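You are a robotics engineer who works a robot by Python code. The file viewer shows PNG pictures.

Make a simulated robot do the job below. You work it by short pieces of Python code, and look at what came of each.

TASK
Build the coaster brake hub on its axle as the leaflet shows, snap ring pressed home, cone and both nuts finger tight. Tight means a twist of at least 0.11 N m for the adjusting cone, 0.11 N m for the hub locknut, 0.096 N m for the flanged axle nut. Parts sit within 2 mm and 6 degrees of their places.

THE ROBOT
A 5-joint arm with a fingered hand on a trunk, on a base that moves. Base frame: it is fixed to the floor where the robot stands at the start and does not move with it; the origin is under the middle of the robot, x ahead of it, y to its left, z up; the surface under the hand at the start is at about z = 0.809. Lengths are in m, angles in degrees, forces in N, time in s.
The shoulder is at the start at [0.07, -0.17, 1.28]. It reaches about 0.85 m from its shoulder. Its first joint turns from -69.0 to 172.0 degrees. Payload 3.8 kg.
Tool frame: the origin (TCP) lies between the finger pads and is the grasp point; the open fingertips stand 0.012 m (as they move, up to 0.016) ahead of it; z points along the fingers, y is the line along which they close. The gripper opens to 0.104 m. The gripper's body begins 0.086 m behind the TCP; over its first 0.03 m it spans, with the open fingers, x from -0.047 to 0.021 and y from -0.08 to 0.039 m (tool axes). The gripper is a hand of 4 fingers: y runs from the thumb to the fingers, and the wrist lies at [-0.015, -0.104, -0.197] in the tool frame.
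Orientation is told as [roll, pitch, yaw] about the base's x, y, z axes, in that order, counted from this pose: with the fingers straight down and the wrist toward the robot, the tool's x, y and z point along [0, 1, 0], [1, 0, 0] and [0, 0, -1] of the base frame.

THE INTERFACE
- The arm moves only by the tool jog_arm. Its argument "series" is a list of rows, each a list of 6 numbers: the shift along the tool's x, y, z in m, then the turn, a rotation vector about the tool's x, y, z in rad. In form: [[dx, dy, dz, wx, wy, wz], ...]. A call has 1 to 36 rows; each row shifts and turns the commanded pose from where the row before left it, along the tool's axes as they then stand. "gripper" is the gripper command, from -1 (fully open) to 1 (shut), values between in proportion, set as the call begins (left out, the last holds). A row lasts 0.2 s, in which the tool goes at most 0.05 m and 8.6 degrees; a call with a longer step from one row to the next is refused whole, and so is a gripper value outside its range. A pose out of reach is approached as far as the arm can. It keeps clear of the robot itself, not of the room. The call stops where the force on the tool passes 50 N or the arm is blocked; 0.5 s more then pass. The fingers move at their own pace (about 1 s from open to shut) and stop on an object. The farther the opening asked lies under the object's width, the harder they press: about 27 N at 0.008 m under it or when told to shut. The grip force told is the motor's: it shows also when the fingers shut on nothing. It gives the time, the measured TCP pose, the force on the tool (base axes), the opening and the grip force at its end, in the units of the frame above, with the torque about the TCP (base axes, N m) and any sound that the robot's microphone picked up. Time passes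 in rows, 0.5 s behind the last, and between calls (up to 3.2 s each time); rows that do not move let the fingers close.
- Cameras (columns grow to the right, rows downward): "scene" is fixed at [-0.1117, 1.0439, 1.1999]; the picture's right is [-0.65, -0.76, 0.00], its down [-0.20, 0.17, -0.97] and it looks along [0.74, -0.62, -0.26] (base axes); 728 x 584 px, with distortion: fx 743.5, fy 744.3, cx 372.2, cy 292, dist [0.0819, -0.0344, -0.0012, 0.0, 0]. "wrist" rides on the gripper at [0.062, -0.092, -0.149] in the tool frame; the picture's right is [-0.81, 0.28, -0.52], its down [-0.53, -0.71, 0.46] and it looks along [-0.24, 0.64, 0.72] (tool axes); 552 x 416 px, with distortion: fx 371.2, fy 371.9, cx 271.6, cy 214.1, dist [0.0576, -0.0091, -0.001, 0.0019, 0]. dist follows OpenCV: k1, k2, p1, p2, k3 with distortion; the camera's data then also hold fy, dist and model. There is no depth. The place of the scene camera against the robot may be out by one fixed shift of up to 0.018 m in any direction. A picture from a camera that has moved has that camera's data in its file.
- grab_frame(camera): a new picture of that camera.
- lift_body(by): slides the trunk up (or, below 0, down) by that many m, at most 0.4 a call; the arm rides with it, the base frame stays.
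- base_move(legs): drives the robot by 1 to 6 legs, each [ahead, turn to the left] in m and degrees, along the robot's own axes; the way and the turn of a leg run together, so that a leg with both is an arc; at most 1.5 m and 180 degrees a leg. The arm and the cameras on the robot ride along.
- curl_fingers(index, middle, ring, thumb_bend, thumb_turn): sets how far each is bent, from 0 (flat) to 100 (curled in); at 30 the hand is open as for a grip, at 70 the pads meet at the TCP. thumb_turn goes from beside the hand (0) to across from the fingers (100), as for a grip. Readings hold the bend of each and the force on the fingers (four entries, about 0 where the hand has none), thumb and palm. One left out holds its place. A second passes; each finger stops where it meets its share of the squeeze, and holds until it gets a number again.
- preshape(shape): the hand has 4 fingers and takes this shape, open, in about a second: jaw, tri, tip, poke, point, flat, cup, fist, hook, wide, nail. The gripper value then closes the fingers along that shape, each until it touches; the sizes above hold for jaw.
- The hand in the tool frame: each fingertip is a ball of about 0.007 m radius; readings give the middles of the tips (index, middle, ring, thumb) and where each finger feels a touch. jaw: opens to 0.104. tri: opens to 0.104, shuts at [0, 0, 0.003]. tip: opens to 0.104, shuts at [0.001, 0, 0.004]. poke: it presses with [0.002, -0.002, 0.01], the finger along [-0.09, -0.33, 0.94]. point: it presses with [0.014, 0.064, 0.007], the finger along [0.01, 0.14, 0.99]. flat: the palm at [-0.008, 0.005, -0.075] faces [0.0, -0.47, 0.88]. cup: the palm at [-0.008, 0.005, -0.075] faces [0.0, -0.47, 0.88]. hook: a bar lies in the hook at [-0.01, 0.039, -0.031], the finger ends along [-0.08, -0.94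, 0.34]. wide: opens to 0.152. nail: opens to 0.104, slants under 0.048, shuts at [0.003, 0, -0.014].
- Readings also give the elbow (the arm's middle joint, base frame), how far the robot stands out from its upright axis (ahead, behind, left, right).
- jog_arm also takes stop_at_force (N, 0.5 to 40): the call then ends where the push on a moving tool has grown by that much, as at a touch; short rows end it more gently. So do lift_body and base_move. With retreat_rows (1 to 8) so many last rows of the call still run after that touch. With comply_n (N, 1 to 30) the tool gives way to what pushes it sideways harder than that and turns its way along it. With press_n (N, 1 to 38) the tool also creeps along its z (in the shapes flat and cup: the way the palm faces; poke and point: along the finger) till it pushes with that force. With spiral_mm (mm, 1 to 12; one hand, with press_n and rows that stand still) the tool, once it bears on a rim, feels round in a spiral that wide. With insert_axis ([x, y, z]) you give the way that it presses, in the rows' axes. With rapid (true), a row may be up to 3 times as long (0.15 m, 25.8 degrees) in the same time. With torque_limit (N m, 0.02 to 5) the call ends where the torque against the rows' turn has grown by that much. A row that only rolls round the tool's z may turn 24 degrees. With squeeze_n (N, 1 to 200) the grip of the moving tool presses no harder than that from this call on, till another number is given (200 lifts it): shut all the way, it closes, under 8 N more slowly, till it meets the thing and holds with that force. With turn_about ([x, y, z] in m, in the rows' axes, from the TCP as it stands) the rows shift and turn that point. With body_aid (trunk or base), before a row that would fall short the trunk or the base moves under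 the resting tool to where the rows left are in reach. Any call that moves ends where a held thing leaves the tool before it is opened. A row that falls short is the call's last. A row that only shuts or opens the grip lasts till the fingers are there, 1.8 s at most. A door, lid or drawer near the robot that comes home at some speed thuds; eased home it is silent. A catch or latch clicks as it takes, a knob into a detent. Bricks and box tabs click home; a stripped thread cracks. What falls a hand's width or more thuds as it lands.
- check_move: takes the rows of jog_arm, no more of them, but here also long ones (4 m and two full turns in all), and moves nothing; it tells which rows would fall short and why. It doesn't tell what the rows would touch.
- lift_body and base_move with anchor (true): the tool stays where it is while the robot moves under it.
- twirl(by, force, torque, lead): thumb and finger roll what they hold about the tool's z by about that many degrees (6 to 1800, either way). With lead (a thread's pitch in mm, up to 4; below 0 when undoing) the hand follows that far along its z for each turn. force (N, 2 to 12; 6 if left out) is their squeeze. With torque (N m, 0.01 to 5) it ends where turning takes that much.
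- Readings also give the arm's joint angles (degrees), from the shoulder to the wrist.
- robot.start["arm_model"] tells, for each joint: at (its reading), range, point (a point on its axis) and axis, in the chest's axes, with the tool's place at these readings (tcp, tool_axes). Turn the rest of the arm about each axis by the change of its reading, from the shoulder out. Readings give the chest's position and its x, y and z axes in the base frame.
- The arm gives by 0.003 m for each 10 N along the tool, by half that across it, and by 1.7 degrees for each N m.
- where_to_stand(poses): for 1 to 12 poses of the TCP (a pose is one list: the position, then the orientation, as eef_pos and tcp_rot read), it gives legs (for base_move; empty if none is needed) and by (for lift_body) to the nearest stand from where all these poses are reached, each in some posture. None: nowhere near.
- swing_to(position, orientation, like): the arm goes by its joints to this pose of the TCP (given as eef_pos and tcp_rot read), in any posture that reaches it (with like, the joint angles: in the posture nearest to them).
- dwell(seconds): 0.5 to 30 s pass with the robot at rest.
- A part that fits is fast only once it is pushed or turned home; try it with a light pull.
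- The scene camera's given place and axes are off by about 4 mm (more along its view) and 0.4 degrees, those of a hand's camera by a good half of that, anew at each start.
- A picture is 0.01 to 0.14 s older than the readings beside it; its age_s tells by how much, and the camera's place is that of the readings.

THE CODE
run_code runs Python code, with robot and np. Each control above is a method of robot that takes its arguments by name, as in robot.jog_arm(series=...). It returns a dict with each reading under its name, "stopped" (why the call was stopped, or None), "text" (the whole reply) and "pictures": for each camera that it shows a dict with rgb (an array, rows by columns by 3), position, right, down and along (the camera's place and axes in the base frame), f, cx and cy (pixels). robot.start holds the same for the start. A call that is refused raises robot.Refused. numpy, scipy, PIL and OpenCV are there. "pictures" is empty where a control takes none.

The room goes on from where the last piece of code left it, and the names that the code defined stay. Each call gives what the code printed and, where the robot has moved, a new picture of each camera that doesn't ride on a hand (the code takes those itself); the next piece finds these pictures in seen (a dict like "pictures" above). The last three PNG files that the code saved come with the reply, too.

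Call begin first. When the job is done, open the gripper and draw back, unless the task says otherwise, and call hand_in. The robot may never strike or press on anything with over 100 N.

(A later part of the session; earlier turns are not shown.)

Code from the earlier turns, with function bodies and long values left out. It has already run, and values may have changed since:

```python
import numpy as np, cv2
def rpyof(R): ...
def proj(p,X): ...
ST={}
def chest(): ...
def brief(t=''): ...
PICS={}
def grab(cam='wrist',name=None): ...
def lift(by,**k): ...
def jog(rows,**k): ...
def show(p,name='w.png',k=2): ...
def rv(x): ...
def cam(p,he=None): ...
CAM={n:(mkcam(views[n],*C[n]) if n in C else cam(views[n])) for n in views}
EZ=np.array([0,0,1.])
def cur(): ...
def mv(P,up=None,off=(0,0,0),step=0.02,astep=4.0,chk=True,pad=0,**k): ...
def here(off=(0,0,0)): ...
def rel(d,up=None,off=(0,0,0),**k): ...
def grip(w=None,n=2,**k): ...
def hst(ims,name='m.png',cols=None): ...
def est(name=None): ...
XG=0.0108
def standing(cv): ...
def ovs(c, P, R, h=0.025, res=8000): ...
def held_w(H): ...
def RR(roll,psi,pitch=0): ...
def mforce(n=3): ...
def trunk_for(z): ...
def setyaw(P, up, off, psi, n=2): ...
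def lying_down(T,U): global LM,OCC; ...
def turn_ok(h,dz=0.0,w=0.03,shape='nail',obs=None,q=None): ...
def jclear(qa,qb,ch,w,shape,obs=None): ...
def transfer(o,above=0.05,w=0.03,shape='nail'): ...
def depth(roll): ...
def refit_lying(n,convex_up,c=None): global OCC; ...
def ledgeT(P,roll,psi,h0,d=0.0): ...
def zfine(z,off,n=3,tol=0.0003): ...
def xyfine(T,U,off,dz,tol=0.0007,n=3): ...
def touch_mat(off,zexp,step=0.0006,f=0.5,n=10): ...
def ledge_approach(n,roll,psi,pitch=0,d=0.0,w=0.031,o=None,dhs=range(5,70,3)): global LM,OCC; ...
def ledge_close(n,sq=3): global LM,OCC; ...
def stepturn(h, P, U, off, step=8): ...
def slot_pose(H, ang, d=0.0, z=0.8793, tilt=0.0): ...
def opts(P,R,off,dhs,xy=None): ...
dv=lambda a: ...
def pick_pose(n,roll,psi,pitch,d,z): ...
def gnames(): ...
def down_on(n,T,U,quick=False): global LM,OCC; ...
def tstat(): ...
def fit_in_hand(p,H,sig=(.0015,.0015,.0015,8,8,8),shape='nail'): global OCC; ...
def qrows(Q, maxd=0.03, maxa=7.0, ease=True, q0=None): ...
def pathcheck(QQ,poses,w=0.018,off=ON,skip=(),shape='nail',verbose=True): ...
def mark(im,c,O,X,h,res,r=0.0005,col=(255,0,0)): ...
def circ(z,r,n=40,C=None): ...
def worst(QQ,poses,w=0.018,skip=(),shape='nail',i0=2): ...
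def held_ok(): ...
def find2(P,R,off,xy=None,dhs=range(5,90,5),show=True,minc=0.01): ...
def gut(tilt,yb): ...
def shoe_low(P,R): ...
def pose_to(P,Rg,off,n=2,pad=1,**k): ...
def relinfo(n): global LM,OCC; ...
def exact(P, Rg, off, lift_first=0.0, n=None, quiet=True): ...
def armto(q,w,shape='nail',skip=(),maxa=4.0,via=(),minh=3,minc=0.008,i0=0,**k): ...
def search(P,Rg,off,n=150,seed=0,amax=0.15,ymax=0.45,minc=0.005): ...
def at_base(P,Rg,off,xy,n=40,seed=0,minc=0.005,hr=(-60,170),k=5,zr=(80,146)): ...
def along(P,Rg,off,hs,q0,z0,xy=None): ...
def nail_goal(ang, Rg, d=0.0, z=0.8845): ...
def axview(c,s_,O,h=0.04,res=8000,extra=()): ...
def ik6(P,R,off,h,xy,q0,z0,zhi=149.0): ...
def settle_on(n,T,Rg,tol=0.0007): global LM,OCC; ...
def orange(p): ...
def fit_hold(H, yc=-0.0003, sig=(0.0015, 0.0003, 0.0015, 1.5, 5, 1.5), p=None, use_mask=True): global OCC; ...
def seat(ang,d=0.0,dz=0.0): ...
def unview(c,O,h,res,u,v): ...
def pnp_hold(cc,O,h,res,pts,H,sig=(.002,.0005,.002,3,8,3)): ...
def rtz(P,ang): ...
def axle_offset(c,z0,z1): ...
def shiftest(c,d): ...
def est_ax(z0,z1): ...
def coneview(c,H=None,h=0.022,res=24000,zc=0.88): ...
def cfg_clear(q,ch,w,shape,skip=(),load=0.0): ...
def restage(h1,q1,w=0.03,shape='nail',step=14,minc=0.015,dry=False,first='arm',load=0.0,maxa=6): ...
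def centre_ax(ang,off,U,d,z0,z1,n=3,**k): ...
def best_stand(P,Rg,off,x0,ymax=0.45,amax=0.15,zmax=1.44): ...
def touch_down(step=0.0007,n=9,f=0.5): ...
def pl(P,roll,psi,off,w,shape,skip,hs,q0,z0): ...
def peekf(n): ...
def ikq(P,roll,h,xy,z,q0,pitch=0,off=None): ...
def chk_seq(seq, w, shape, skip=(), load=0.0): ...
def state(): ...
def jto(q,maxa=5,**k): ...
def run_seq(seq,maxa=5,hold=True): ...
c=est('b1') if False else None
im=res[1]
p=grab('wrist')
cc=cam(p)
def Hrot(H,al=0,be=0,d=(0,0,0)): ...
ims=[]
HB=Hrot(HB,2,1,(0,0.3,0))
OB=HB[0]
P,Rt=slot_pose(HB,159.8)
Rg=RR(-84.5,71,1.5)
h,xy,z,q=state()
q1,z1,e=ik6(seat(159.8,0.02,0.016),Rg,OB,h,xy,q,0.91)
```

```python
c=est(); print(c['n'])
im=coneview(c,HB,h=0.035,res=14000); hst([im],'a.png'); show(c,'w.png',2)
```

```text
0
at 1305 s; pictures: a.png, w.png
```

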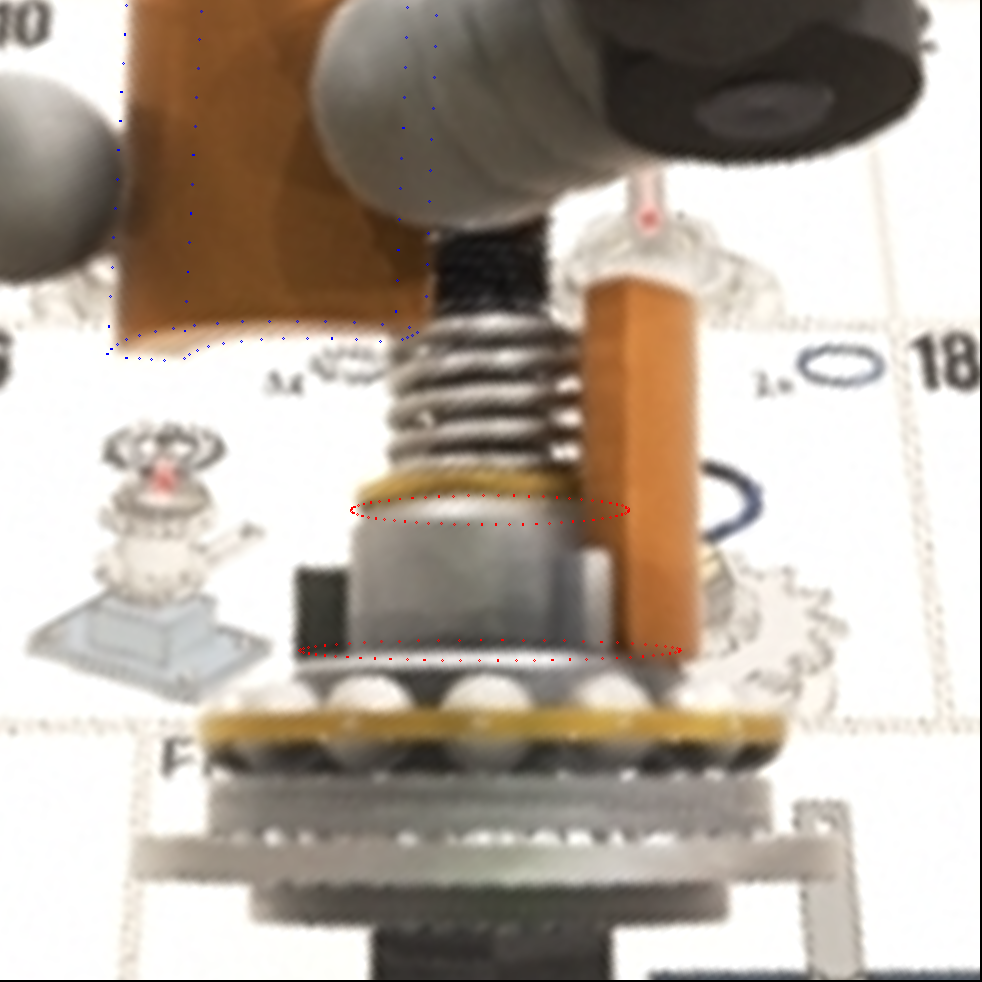

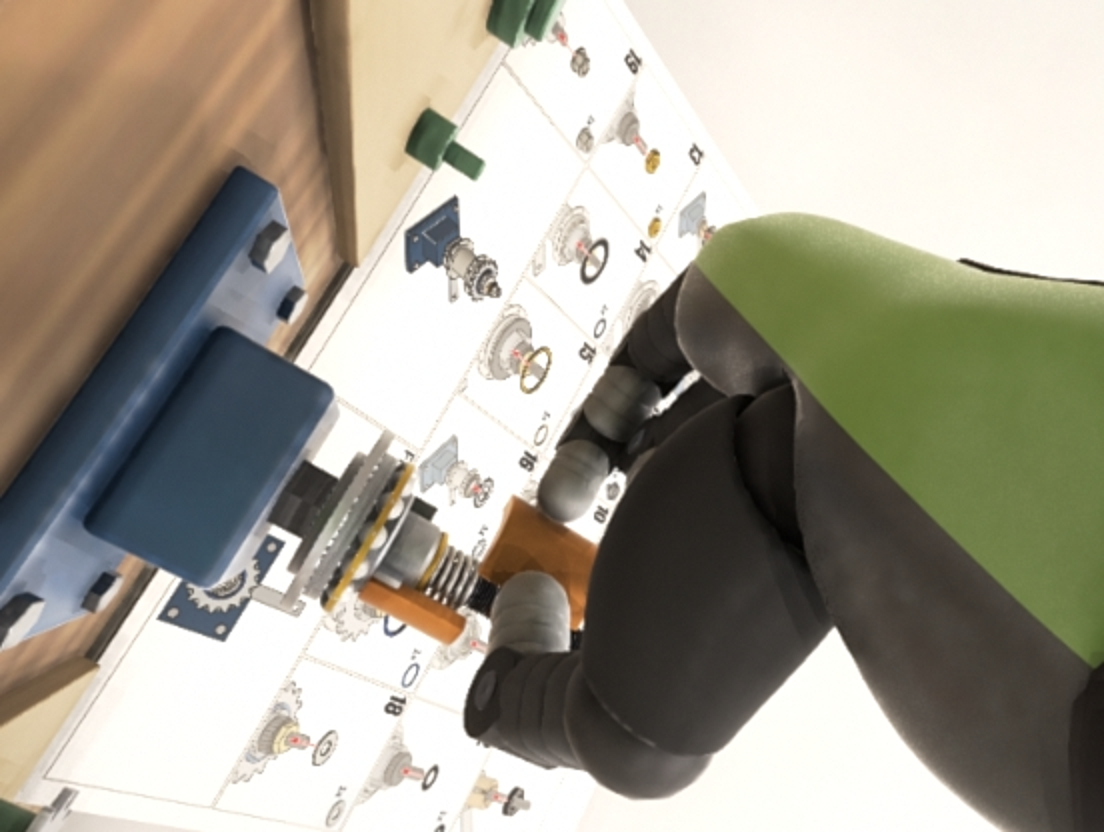

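```python
def goq(P,Rg,off,maxa=2.5,**k):
    h,xy,z,q=state()
    q1,z1,e=ik6(P,Rg,off,h,xy,q,z)
    assert e<0.002,e
    if z1>z+0.0003: lift(z1-z,**k)
    r=jto(q1,maxa,**k)
    if z1<z-0.0003: r=lift(z1-chest()[0][2],**k)
    return r
goq(seat(159.8,0.008,0.016),Rg,OB); print(rtz(here(OB),159.8),mforce())
goq(seat(159.8,0.002,0.013),Rg,OB); print(rtz(here(OB),159.8),mforce()); brief(); print(tstat(), np.round(np.array(ST['fingertips'])*1e3,1).tolist())
c=est(); print(rtz(here(OB),159.8))
im=coneview(c,HB,h=0.028,res=18000); hst([im],'a.png')
```

```text
[ 8.9 -1.2 10.9] [-0.08  0.04 -0.11]
[ 3.2 -1.2 13.4] [-0.09 -0.03  0.05]
 t 1310.0 p [0.5904, 0.423, 0.895] rpy [-84.6, 1.4, 71.2] F [0.5, 0.0, -1.4] T [0.0, -0.01, 0.0] op 0.0151 g 4.8 q [24.0, 50.7, 128.5, -81.0, -42.6] base [-0.1067, 0.3096, 50.0] cz 0.9285
(0.0151, 7.6, 7.4, [[1.3, 9.3, -8.7], [3.7, -11.8, -7.7]]) [[3.9, 14.7, -12.8], [-8.9, -2.8, -56.7], [-24.7, -5.1, -64.1], [2.5, -17.4, -15.6]]
[ 2.9 -1.4 13.9]
at 1310 s; pictures: scene, a.png
```

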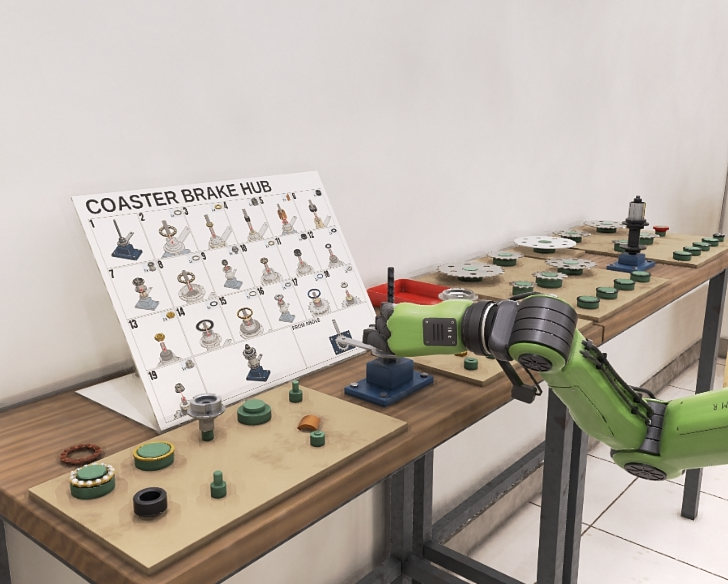

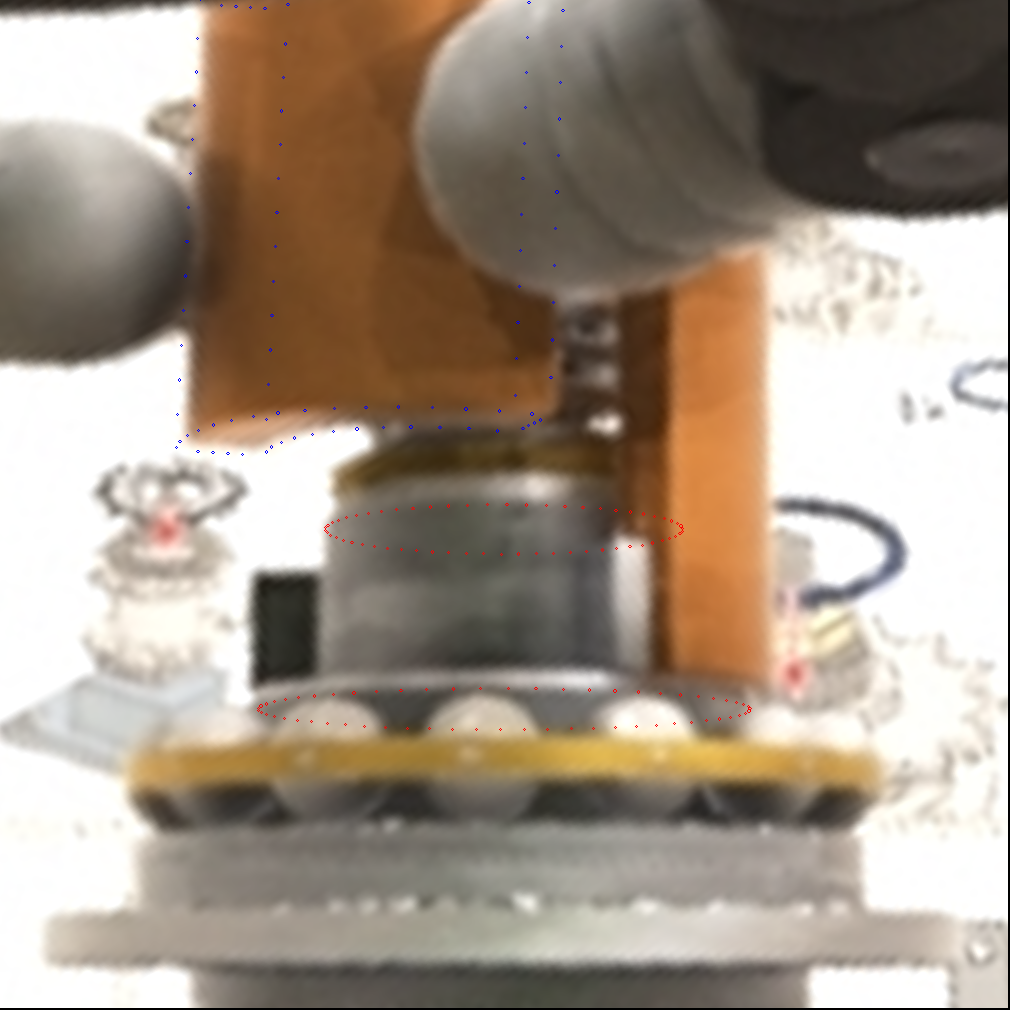

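```python
HB=(HB[0]+np.array([0,-0.0005,0]),HB[1]); OB=HB[0]
U=Rg.T@EZ
mv(here(OB)+dv(249.8)*0.0005-dv(159.8)*0.0007,U,OB,pad=1,chk=False); print(rtz(here(OB),159.8),mforce())
for i in range(3):
    lift(-0.0033); print(rtz(here(OB),159.8),mforce(),tstat())
c=est(); print(rtz(here(OB),159.8))
im=coneview(c,HB,h=0.028,res=18000); hst([im],'a.png')
```

```text
[ 2.6 -0.4 12.1] [-0.13 -0.33 -0.4 ]
[ 3.5 -0.1 10. ] [-0.18  0.54 -0.02] (0.0151, 7.7, 7.4, [[1.4, 10.2, -8.0], [4.0, -12.2, -8.9]])
[4.5 0.5 5.6] [-0.26 -0.04 -0.41] (0.0151, 7.5, 7.3, [[1.0, 10.2, -7.8], [4.1, -12.5, -7.9]])
[2.4 0.3 1.7] [ 0.   -0.02 -0.08] (0.0151, 7.6, 7.4, [[0.9, 10.0, -8.2], [3.6, -12.3, -8.2]])
[2.4 0.1 1.9]
at 1315 s; pictures: scene, a.png
```

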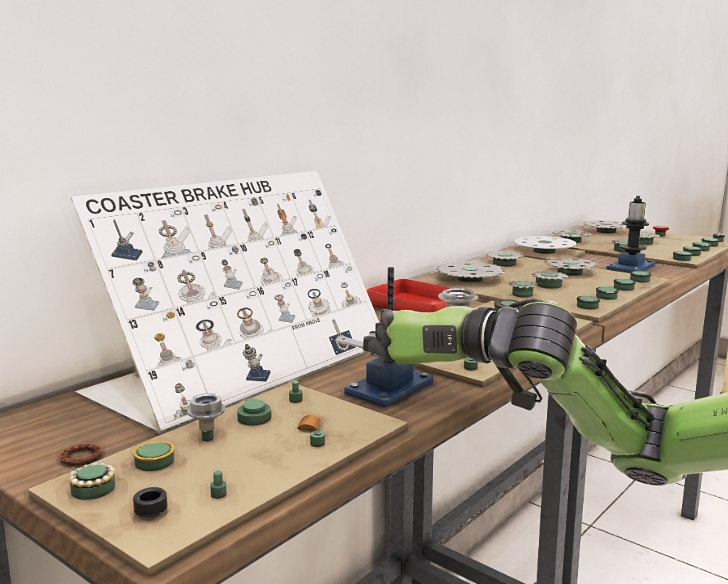

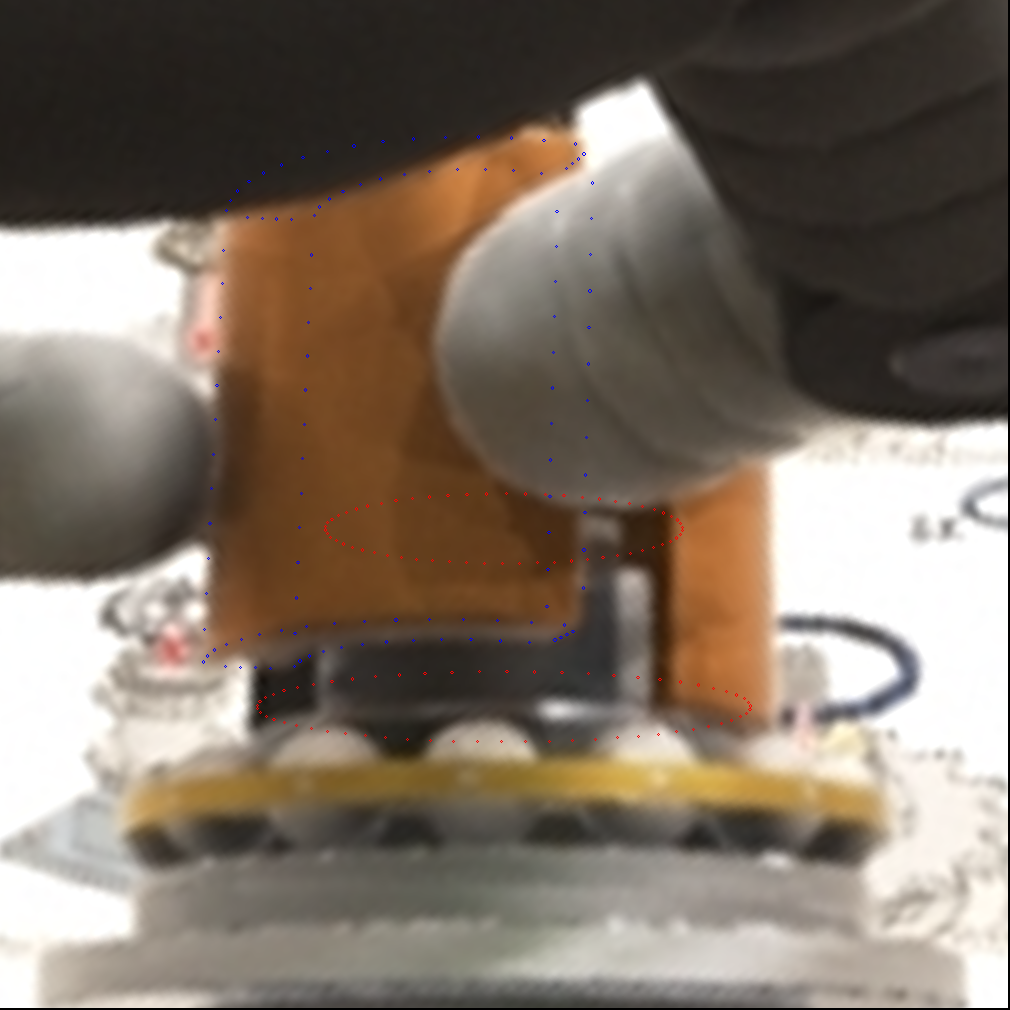

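```python
lift(-0.0024); print(rtz(here(OB),159.8),mforce())
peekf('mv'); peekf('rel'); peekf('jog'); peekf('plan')
def nudge(d,pad=1,**k):
    # small pure shift of the commanded pose (world vector), rows in tool axes
    R_=cur()[1]; rows=[list(R_.T@np.array(d,float))+[0,0,0]]+[[0]*6]*pad
    return jog(rows,**k)
def fdir(a):
    f=mforce(); return np.round([f@dv(a),f@dv(a+90),f[2]],2)
```

```text
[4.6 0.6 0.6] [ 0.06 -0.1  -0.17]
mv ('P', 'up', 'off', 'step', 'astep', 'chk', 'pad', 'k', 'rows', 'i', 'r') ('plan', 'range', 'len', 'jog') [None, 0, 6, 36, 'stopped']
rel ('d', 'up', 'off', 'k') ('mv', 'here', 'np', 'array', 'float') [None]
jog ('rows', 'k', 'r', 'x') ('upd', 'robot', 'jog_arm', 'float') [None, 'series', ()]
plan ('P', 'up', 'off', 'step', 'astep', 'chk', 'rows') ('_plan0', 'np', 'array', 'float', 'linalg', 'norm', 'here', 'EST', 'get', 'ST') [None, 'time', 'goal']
at 1317 s; pictures: scene
```

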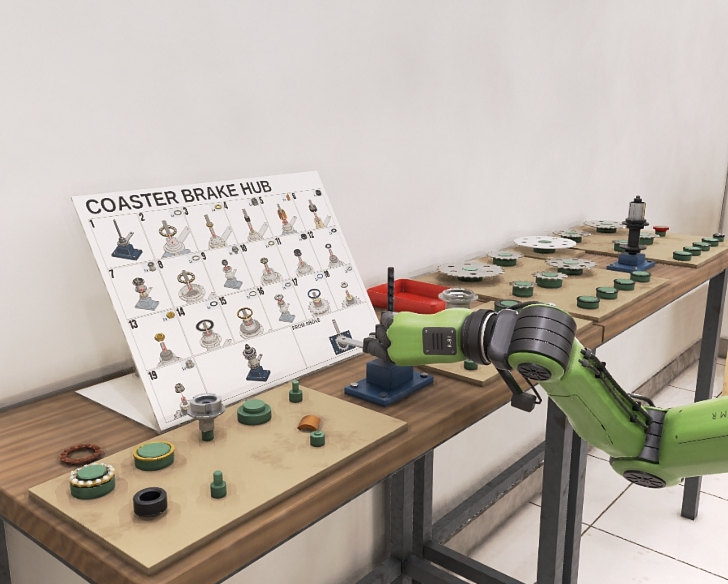

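```python
for i in range(5):
    rel(-dv(159.8)*0.0007,None,OB,pad=1,chk=False); f=fdir(159.8); print(rtz(here(OB),159.8),f,tstat())
    if f[0]>0.55 or abs(f[1])>0.8 or f[2]>0.6: break
c=est(); print(rtz(here(OB),159.8))
im=coneview(c,HB,h=0.028,res=18000); hst([im],'a.png')
```

```text
[4.6 0.6 0.5] [ 0.22 -0.07 -0.23] (0.0151, 7.6, 7.4, [[0.7, 9.6, -8.4], [3.9, -11.1, -7.6]])
[ 2.8 -0.3  0.8] [-0.1  -0.17 -0.26] (0.0151, 7.5, 7.4, [[1.7, 10.7, -7.1], [3.4, -12.1, -7.4]])
[0.8 0.1 0.5] [-0.06  0.31  0.01] (0.0151, 7.6, 7.4, [[0.5, 9.2, -8.3], [3.8, -12.3, -7.8]])
[0.6 0.2 0.2] [-0.    0.32 -0.21] (0.0151, 7.5, 7.4, [[1.3, 10.3, -7.7], [4.0, -12.6, -7.9]])
[ 0.9  0.9 -0.4] [-0.18 -0.08 -0.48] (0.0151, 7.5, 7.4, [[0.5, 10.4, -8.9], [3.7, -12.1, -7.4]])
[-0.3 -0.8  1.7]
at 1323 s; pictures: scene, a.png
```

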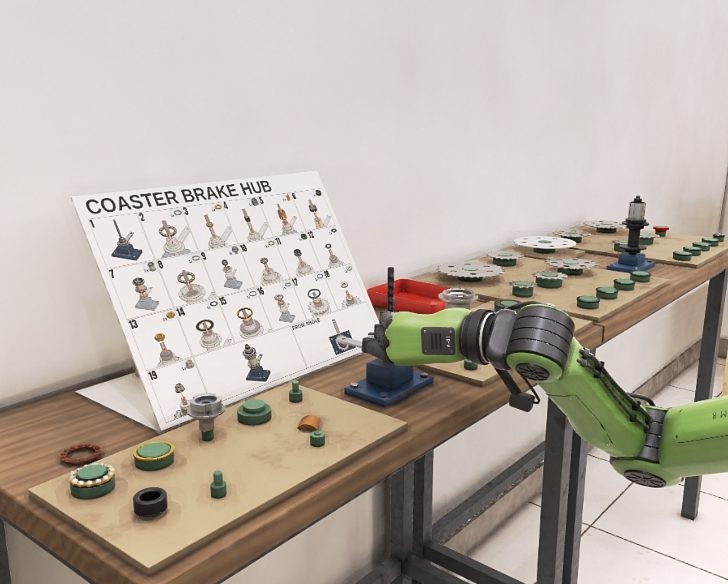

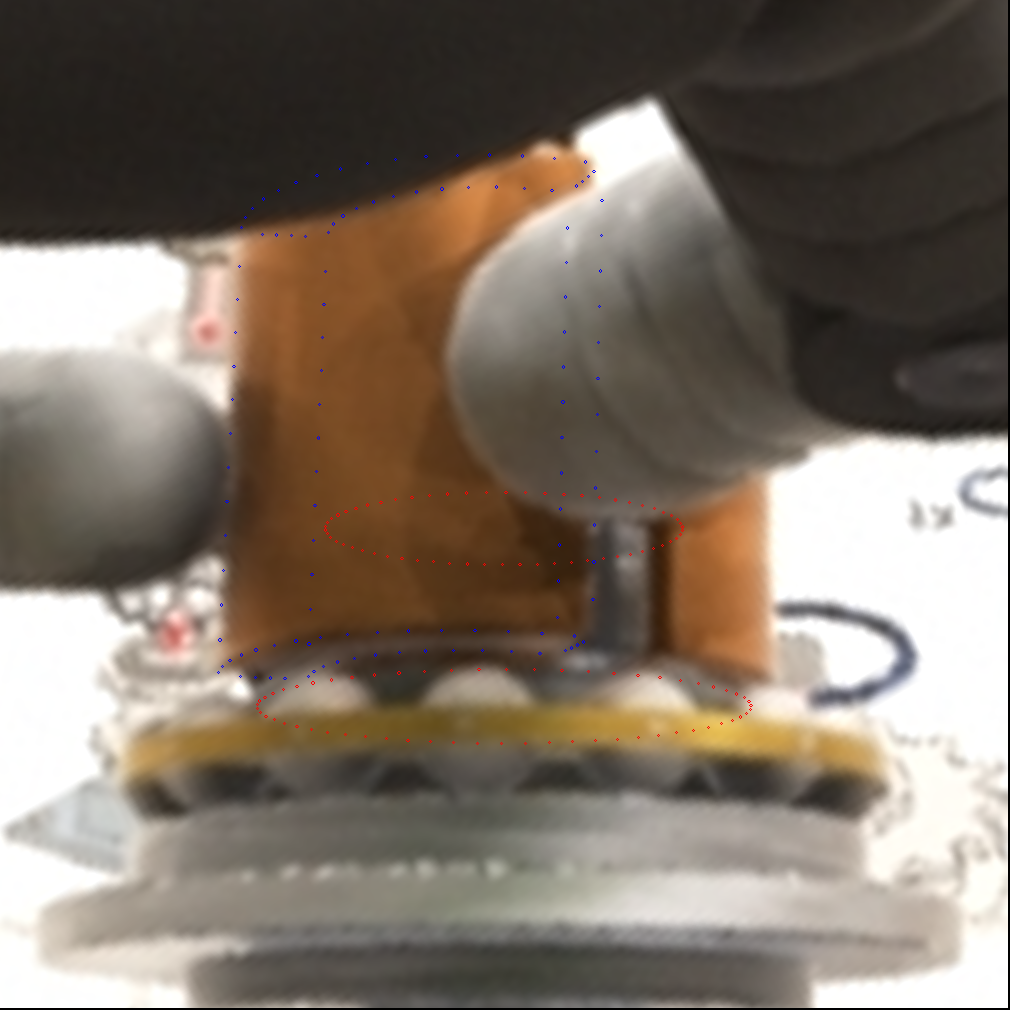

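```python
rel(dv(249.8)*0.0003,None,OB,pad=0,chk=False)
for i in range(4):
    rel(-dv(159.8)*0.0006,None,OB,pad=1,chk=False); f=fdir(159.8); print(rtz(here(OB),159.8),f,tstat())
    if f[0]>0.5 or abs(f[1])>0.8 or f[2]>0.6: break
c=est(); print(rtz(here(OB),159.8))
im=coneview(c,HB,h=0.028,res=18000); hst([im],'a.png')
```

```text
[-0.   0.   1.2] [ 2.64 -1.9   0.65] (0.0154, 9.4, 7.2, [[1.3, 11.0, -8.4], [3.5, -12.7, -9.1]])
[ 0.1 -0.4  0.9]
at 1325 s; pictures: scene, a.png
```

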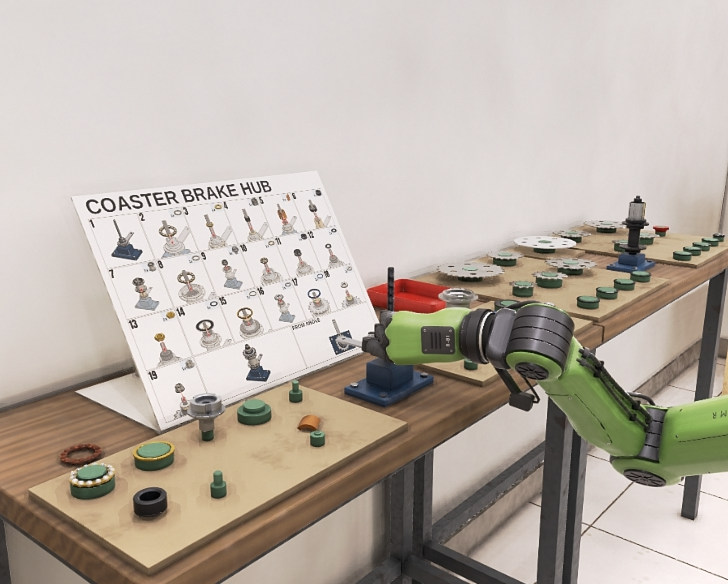

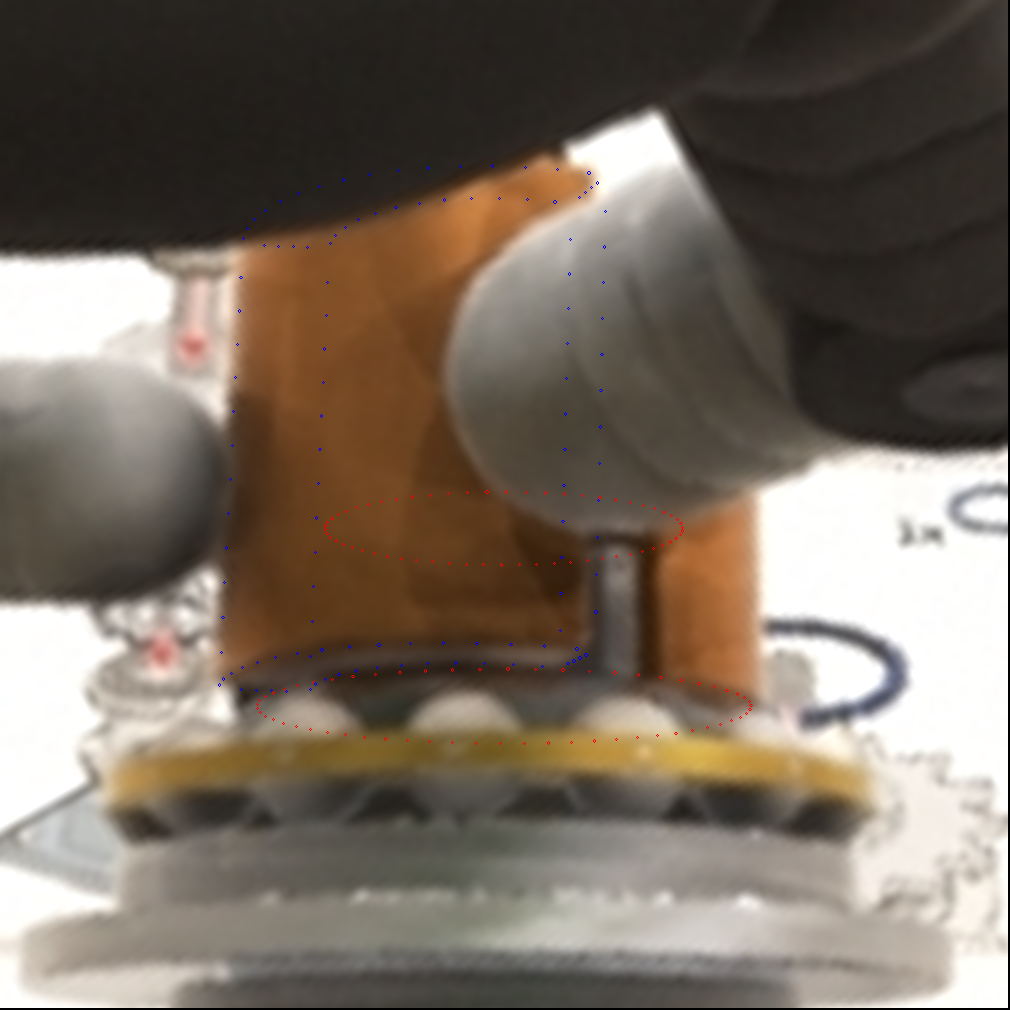

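```python
rel(dv(159.8)*0.0003-dv(249.8)*0.00035,None,OB,pad=1,chk=False); f=fdir(159.8); print(rtz(here(OB),159.8),f,tstat())
for i in range(5):
    lift(-0.0004); f=fdir(159.8); print(rtz(here(OB),159.8),f,tstat())
    if f[2]>0.6: break
c=est(); print(rtz(here(OB),159.8))
im=coneview(c,HB,h=0.028,res=18000); hst([im],'a.png')
```

```text
[-0.1  0.1  1.4] [ 2.7  -2.25 -0.06] (0.0153, 9.7, 7.1, [[0.4, 10.4, -7.9], [3.0, -12.5, -8.5]])
[-0.1  0.1  1.2] [ 2.74 -1.97  0.67] (0.0153, 9.6, 7.4, [[1.3, 10.3, -8.0], [2.9, -11.8, -8.5]])
[-0.9 -0.3  2.4]
at 1327 s; pictures: scene, a.png
```

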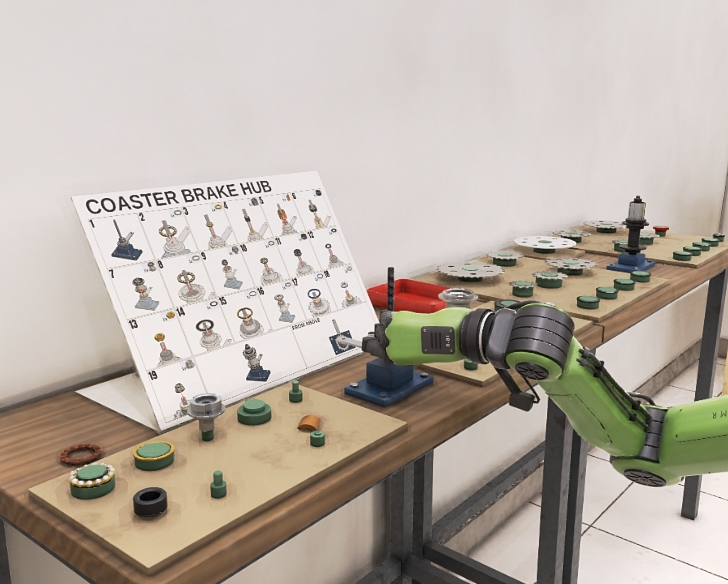

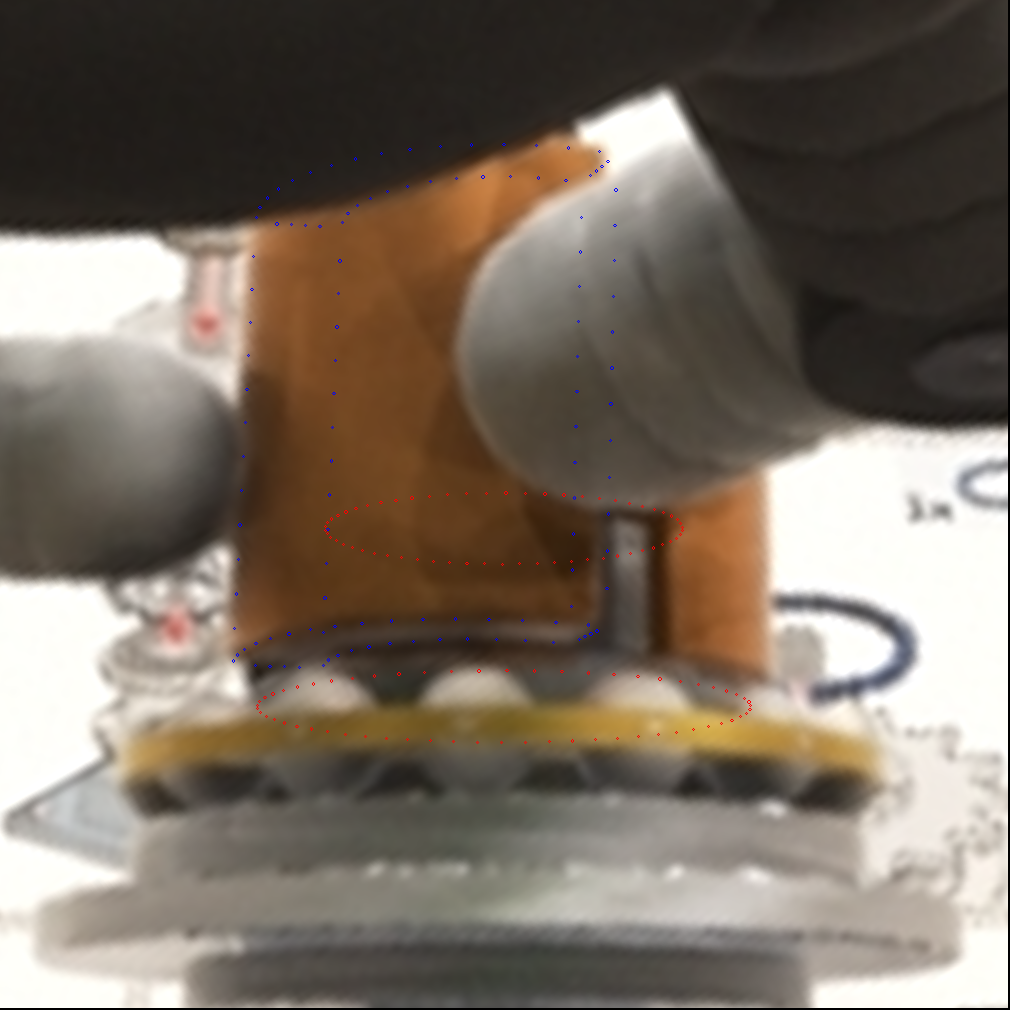

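```python
for i in range(3):
    nudge(dv(159.8)*0.00015-dv(249.8)*0.00025); f=fdir(159.8); print(rtz(here(OB),159.8),f,tstat(),ST['stopped'])
    if np.hypot(f[0],f[1])<1.2: break
```

```text
[-0.   0.   1.2] [ 2.49 -2.06  0.82] (0.0153, 9.4, 7.4, [[0.5, 10.7, -7.9], [2.6, -12.3, -9.0]]) None
[-0.2 -0.2  1.4] [ 3.71 -0.1  -0.6 ] (0.0153, 9.5, 9.0, [[0.4, 9.6, -8.3], [2.0, -11.4, -9.8]]) None
[-0.2 -0.2  1.4] [ 3.29  0.34 -0.53] (0.0153, 9.5, 9.0, [[1.8, 9.9, -7.6], [2.3, -12.1, -9.2]]) None
at 1331 s; pictures: scene
```

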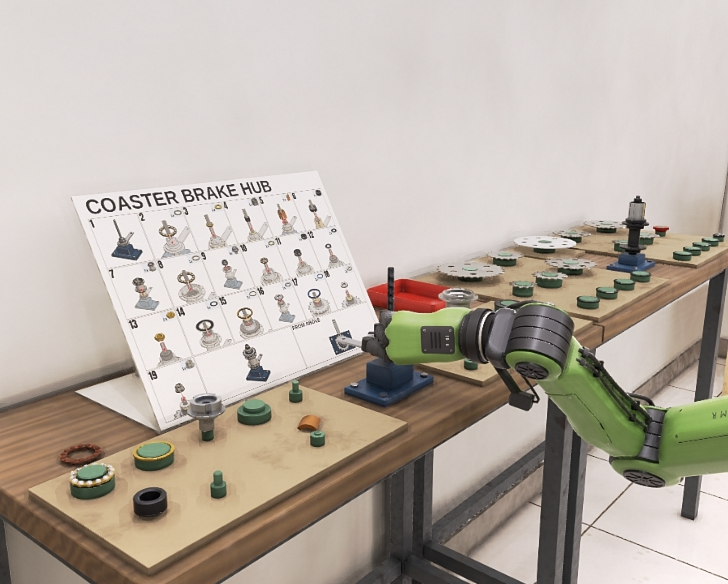

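```python
for i in range(5):
    nudge(dv(159.8)*0.00025); f=fdir(159.8); print(rtz(here(OB),159.8),f,tstat(),ST['stopped'])
    if np.hypot(f[0],f[1])<1.4: break
for i in range(7):
    lift(-0.0004); f=fdir(159.8); print(rtz(here(OB),159.8),f,tstat())
    if f[2]>0.9: break
c=est(); print(rtz(here(OB),159.8))
im=coneview(c,HB,h=0.028,res=18000); hst([im],'a.png')
```

```text
[-0.2 -0.2  1.4] [ 3.59  0.11 -0.65] (0.0153, 9.5, 8.9, [[0.9, 10.1, -8.5], [2.1, -11.6, -9.9]]) None
[-0.2 -0.5  1.7] [ 3.56  1.35 -1.01] (0.0153, 9.3, 10.1, [[0.5, 10.2, -8.4], [2.6, -12.0, -9.3]]) None
[-0.1 -0.2  1.6] [ 1.18  0.3  -0.08] (0.0152, 8.8, 9.1, [[1.4, 10.4, -8.1], [2.9, -12.3, -8.4]]) None
[ 0.1 -0.6  0.8] [1.57 1.35 0.85] (0.0152, 8.4, 9.9, [[1.1, 10.0, -7.7], [3.6, -12.1, -8.8]])
[ 0.1 -0.7  0.8] [1.91 1.6  0.7 ] (0.0152, 8.5, 9.9, [[1.0, 10.4, -7.7], [3.0, -12.1, -9.2]])
[-0.3 -0.7 -1. ] [ 2.58 -0.22  0.34] (0.0152, 9.0, 9.0, [[1.7, 10.1, -7.5], [2.9, -11.5, -9.4]])
[-0.3 -0.6 -0.9] [ 2.8  -1.12 -0.22] (0.0152, 9.2, 8.7, [[1.2, 9.4, -7.8], [3.5, -12.2, -9.0]])
[-0.1 -0.9 -1.3] [1.54 0.85 1.98] (0.0152, 8.3, 10.2, [[1.1, 9.9, -7.6], [2.3, -11.7, -8.7]])
[-0.4 -0.6 -0.6]
at 1341 s; pictures: scene, a.png
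```

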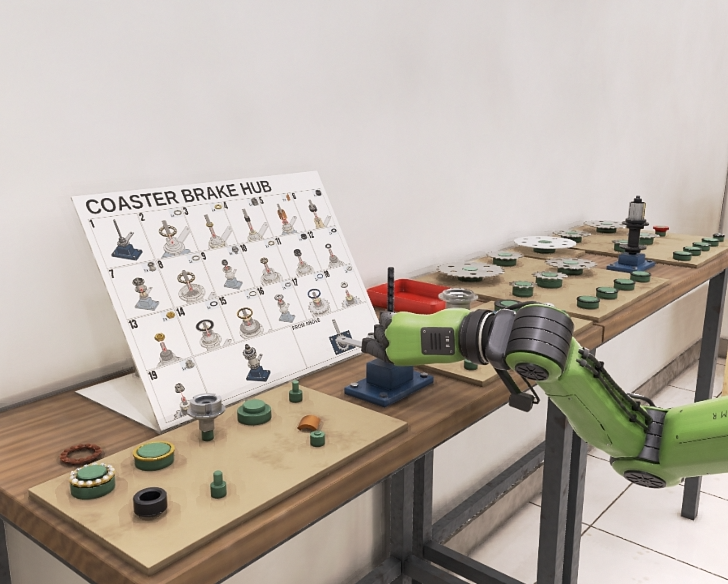

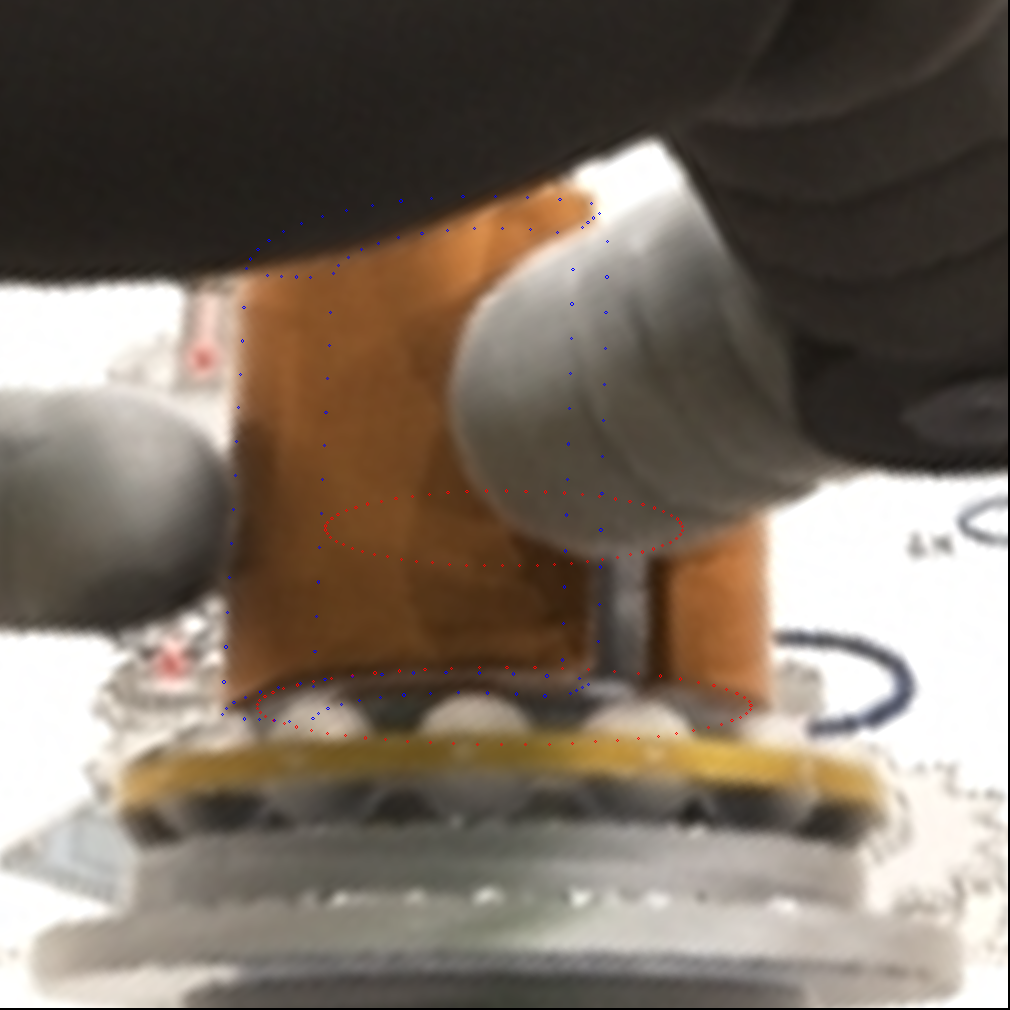

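```python
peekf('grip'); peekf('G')
for s in (3,2,1):
    grip(None,n=3,squeeze_n=s); print(s,fdir(159.8),tstat())
w0=ST['opening']
grip(w0+0.0036,n=3); print(fdir(159.8),tstat())
c=est(); im1=coneview(c,HB,h=0.028,res=16000)
hst([im1],'a.png')
```

```text
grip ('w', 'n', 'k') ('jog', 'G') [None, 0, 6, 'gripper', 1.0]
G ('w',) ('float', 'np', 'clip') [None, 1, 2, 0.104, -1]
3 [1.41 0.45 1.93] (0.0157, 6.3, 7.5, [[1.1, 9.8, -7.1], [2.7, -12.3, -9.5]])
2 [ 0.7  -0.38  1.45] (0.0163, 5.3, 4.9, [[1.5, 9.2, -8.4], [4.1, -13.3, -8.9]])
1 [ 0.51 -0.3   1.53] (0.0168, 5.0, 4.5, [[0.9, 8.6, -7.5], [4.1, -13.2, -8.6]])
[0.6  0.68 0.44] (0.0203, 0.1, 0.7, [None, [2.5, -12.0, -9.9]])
at 1347 s; pictures: scene, a.png
```

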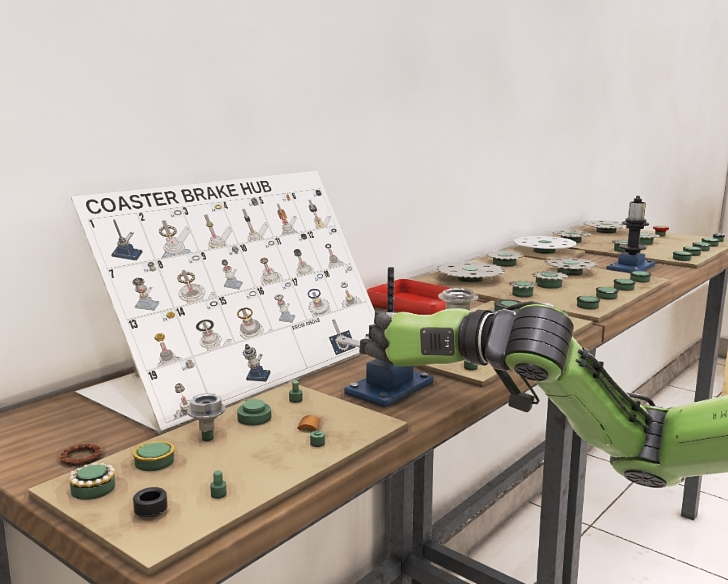

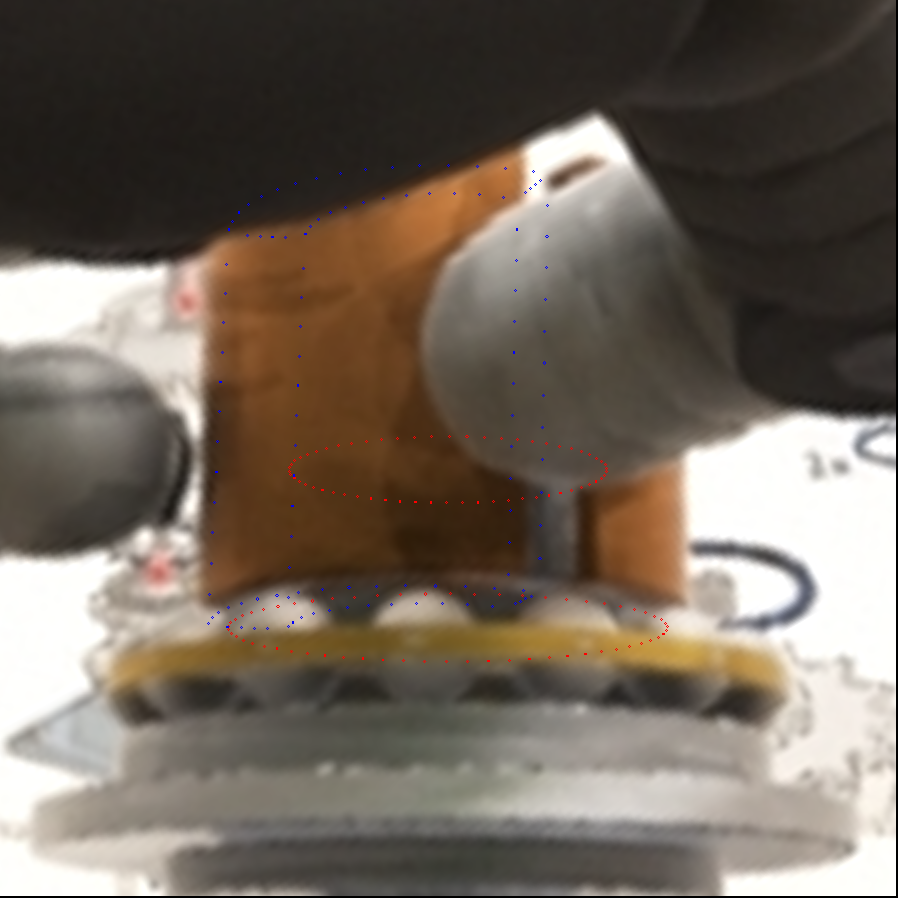

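```python
grip(0.0245,n=3); print(fdir(159.8),tstat())
grip(0.030,n=3); print(fdir(159.8),tstat())
rel(dv(159.8)*0.006,None,OB,pad=1,chk=False); print(fdir(159.8),tstat())
rel(dv(159.8)*0.02+EZ*0.003,None,OB,pad=1,chk=False,step=0.008); brief()
c=est(); im1=coneview(c,None,h=0.03,res=16000)
hst([im1],'a.png')
```

```text
[-0.4  -0.02 -0.07] (0.0249, 0.0, 0.0, [])
[-0.3  -0.11  0.06] (0.0302, 0.0, 0.0, [])
[-0.11  0.03  0.24] (0.0303, 0.0, 0.0, [])
 t 1353.2 p [0.5702, 0.4308, 0.8823] rpy [-84.1, 2.0, 72.5] F [-0.1, 0.1, 0.6] T [0.0, -0.01, -0.02] op 0.0303 g 0.1 q [24.9, 47.9, 131.8, -84.3, -45.4] base [-0.1067, 0.3096, 50.0] cz 0.9172
at 1353 s; pictures: scene, a.png
```

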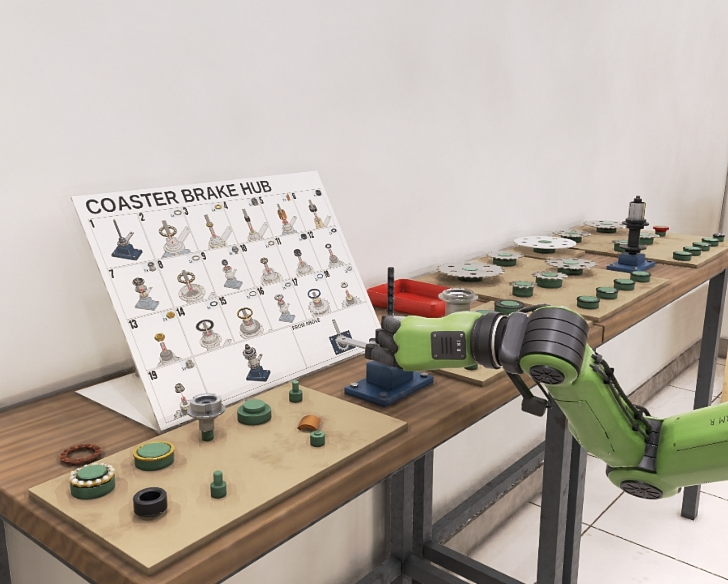

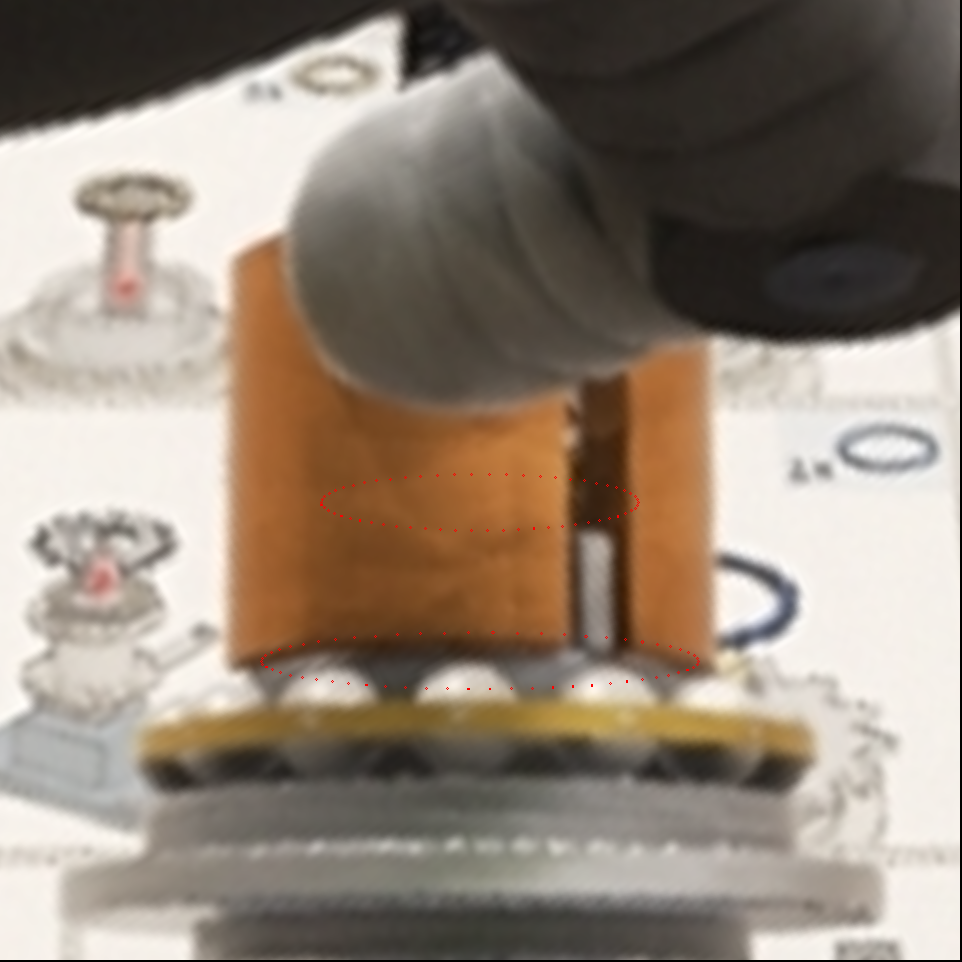

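```python
rel(dv(159.8)*0.012,None,OB,pad=0,chk=False)
lift(0.04); brief()
def avgpic(n=8):
    ps=[grab('wrist') for i in range(n)]
    c=cam(ps[0]); c=dict(c); c['rgb']=np.mean([p['rgb'].astype(np.float32) for p in ps],0)
    return c
cB=avgpic(8); CAM['Bseat']=cB
def unwrap(c,P,R,r=0.0148,res=8000,ha=53):
    th=np.radians(np.linspace(-ha,ha,int(2*np.radians(ha)*r*res))); zz=np.linspace(0.01275,-0.01275,int(0.0255*res))
    T,Z=np.meshgrid(th,zz)
    X=np.stack([r*np.cos(T)-XG,r*np.sin(T),Z],-1)@R.T+P
    uv=proj(c,X.reshape(-1,3)).reshape(X.shape[:2]+(2,)).astype(np.float32)
    return cv2.remap(np.asarray(c['rgb'],np.float32),uv[...,0],uv[...,1],cv2.INTER_CUBIC)
print(XG)
c8=dict(cB); c8['rgb']=np.clip(cB['rgb'],0,255).astype(np.uint8)
im1=coneview(c8,None,h=0.025,res=18000,zc=0.882)
u=unwrap(cB,seat(159.8),standing(159.8))
g=u[...,0]; hp=(g-cv2.GaussianBlur(g,(0,0),14))/cv2.GaussianBlur(g,(0,0),14)
im2=cv2.resize(np.clip(128+hp*2000,0,255).astype(np.uint8),None,fx=3,fy=3)
hst([im1,np.dstack([im2]*3)],'a.png')
print(list(CAM.keys())); print(list(PICS.keys()))
```

```text
t 1354.9 p [0.5586, 0.4339, 0.9225] rpy [-84.3, 1.8, 73.2] F [0.2, -0.9, -0.2] T [0.01, -0.02, 0.0] op 0.0303 g 0.1 q [25.5, 46.7, 133.7, -86.1, -46.7] base [-0.1067, 0.3096, 50.0] cz 0.9533
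0.0108
['w1', 'L1', 'L2', 'L3', 'L4', 's1', 's2', 's3', 's4', 's5', 's6', 's7', 'c0', 'c1', 'c2', 'c3', 'c4', 'c5', 'c6', 'c7', 'c8', 'c9', 'S', 'd0', 'd1', 'd2', 'd3', 'd4', 'd5', 'e1', 'e2', 'e3', 'f1', 'f2', 'f3', 'g1', 'g2', 'g3', 'g4', 'g5', 'g6', 'g7', 'b1', 'b2', 'k1', 'k2', 'Bseat']
['w1', 'L1', 'L2', 'L3', 'L4', 's1', 's2', 's3', 's4', 's5', 's6', 's7', 'c0', 'c1', 'c2', 'c3', 'c4', 'c5', 'c6', 'c7', 'c8', 'c9', 'd0', 'd1', 'd2', 'd3', 'd4', 'd5', 'e1', 'e2', 'e3', 'f1', 'f2', 'f3', 'g1', 'g2', 'g3', 'g4', 'g5', 'g6', 'g7', 'room1', 'room2', 'b1', 'b2', 'k1', 'k2']
at 1355 s; pictures: scene, a.png
```

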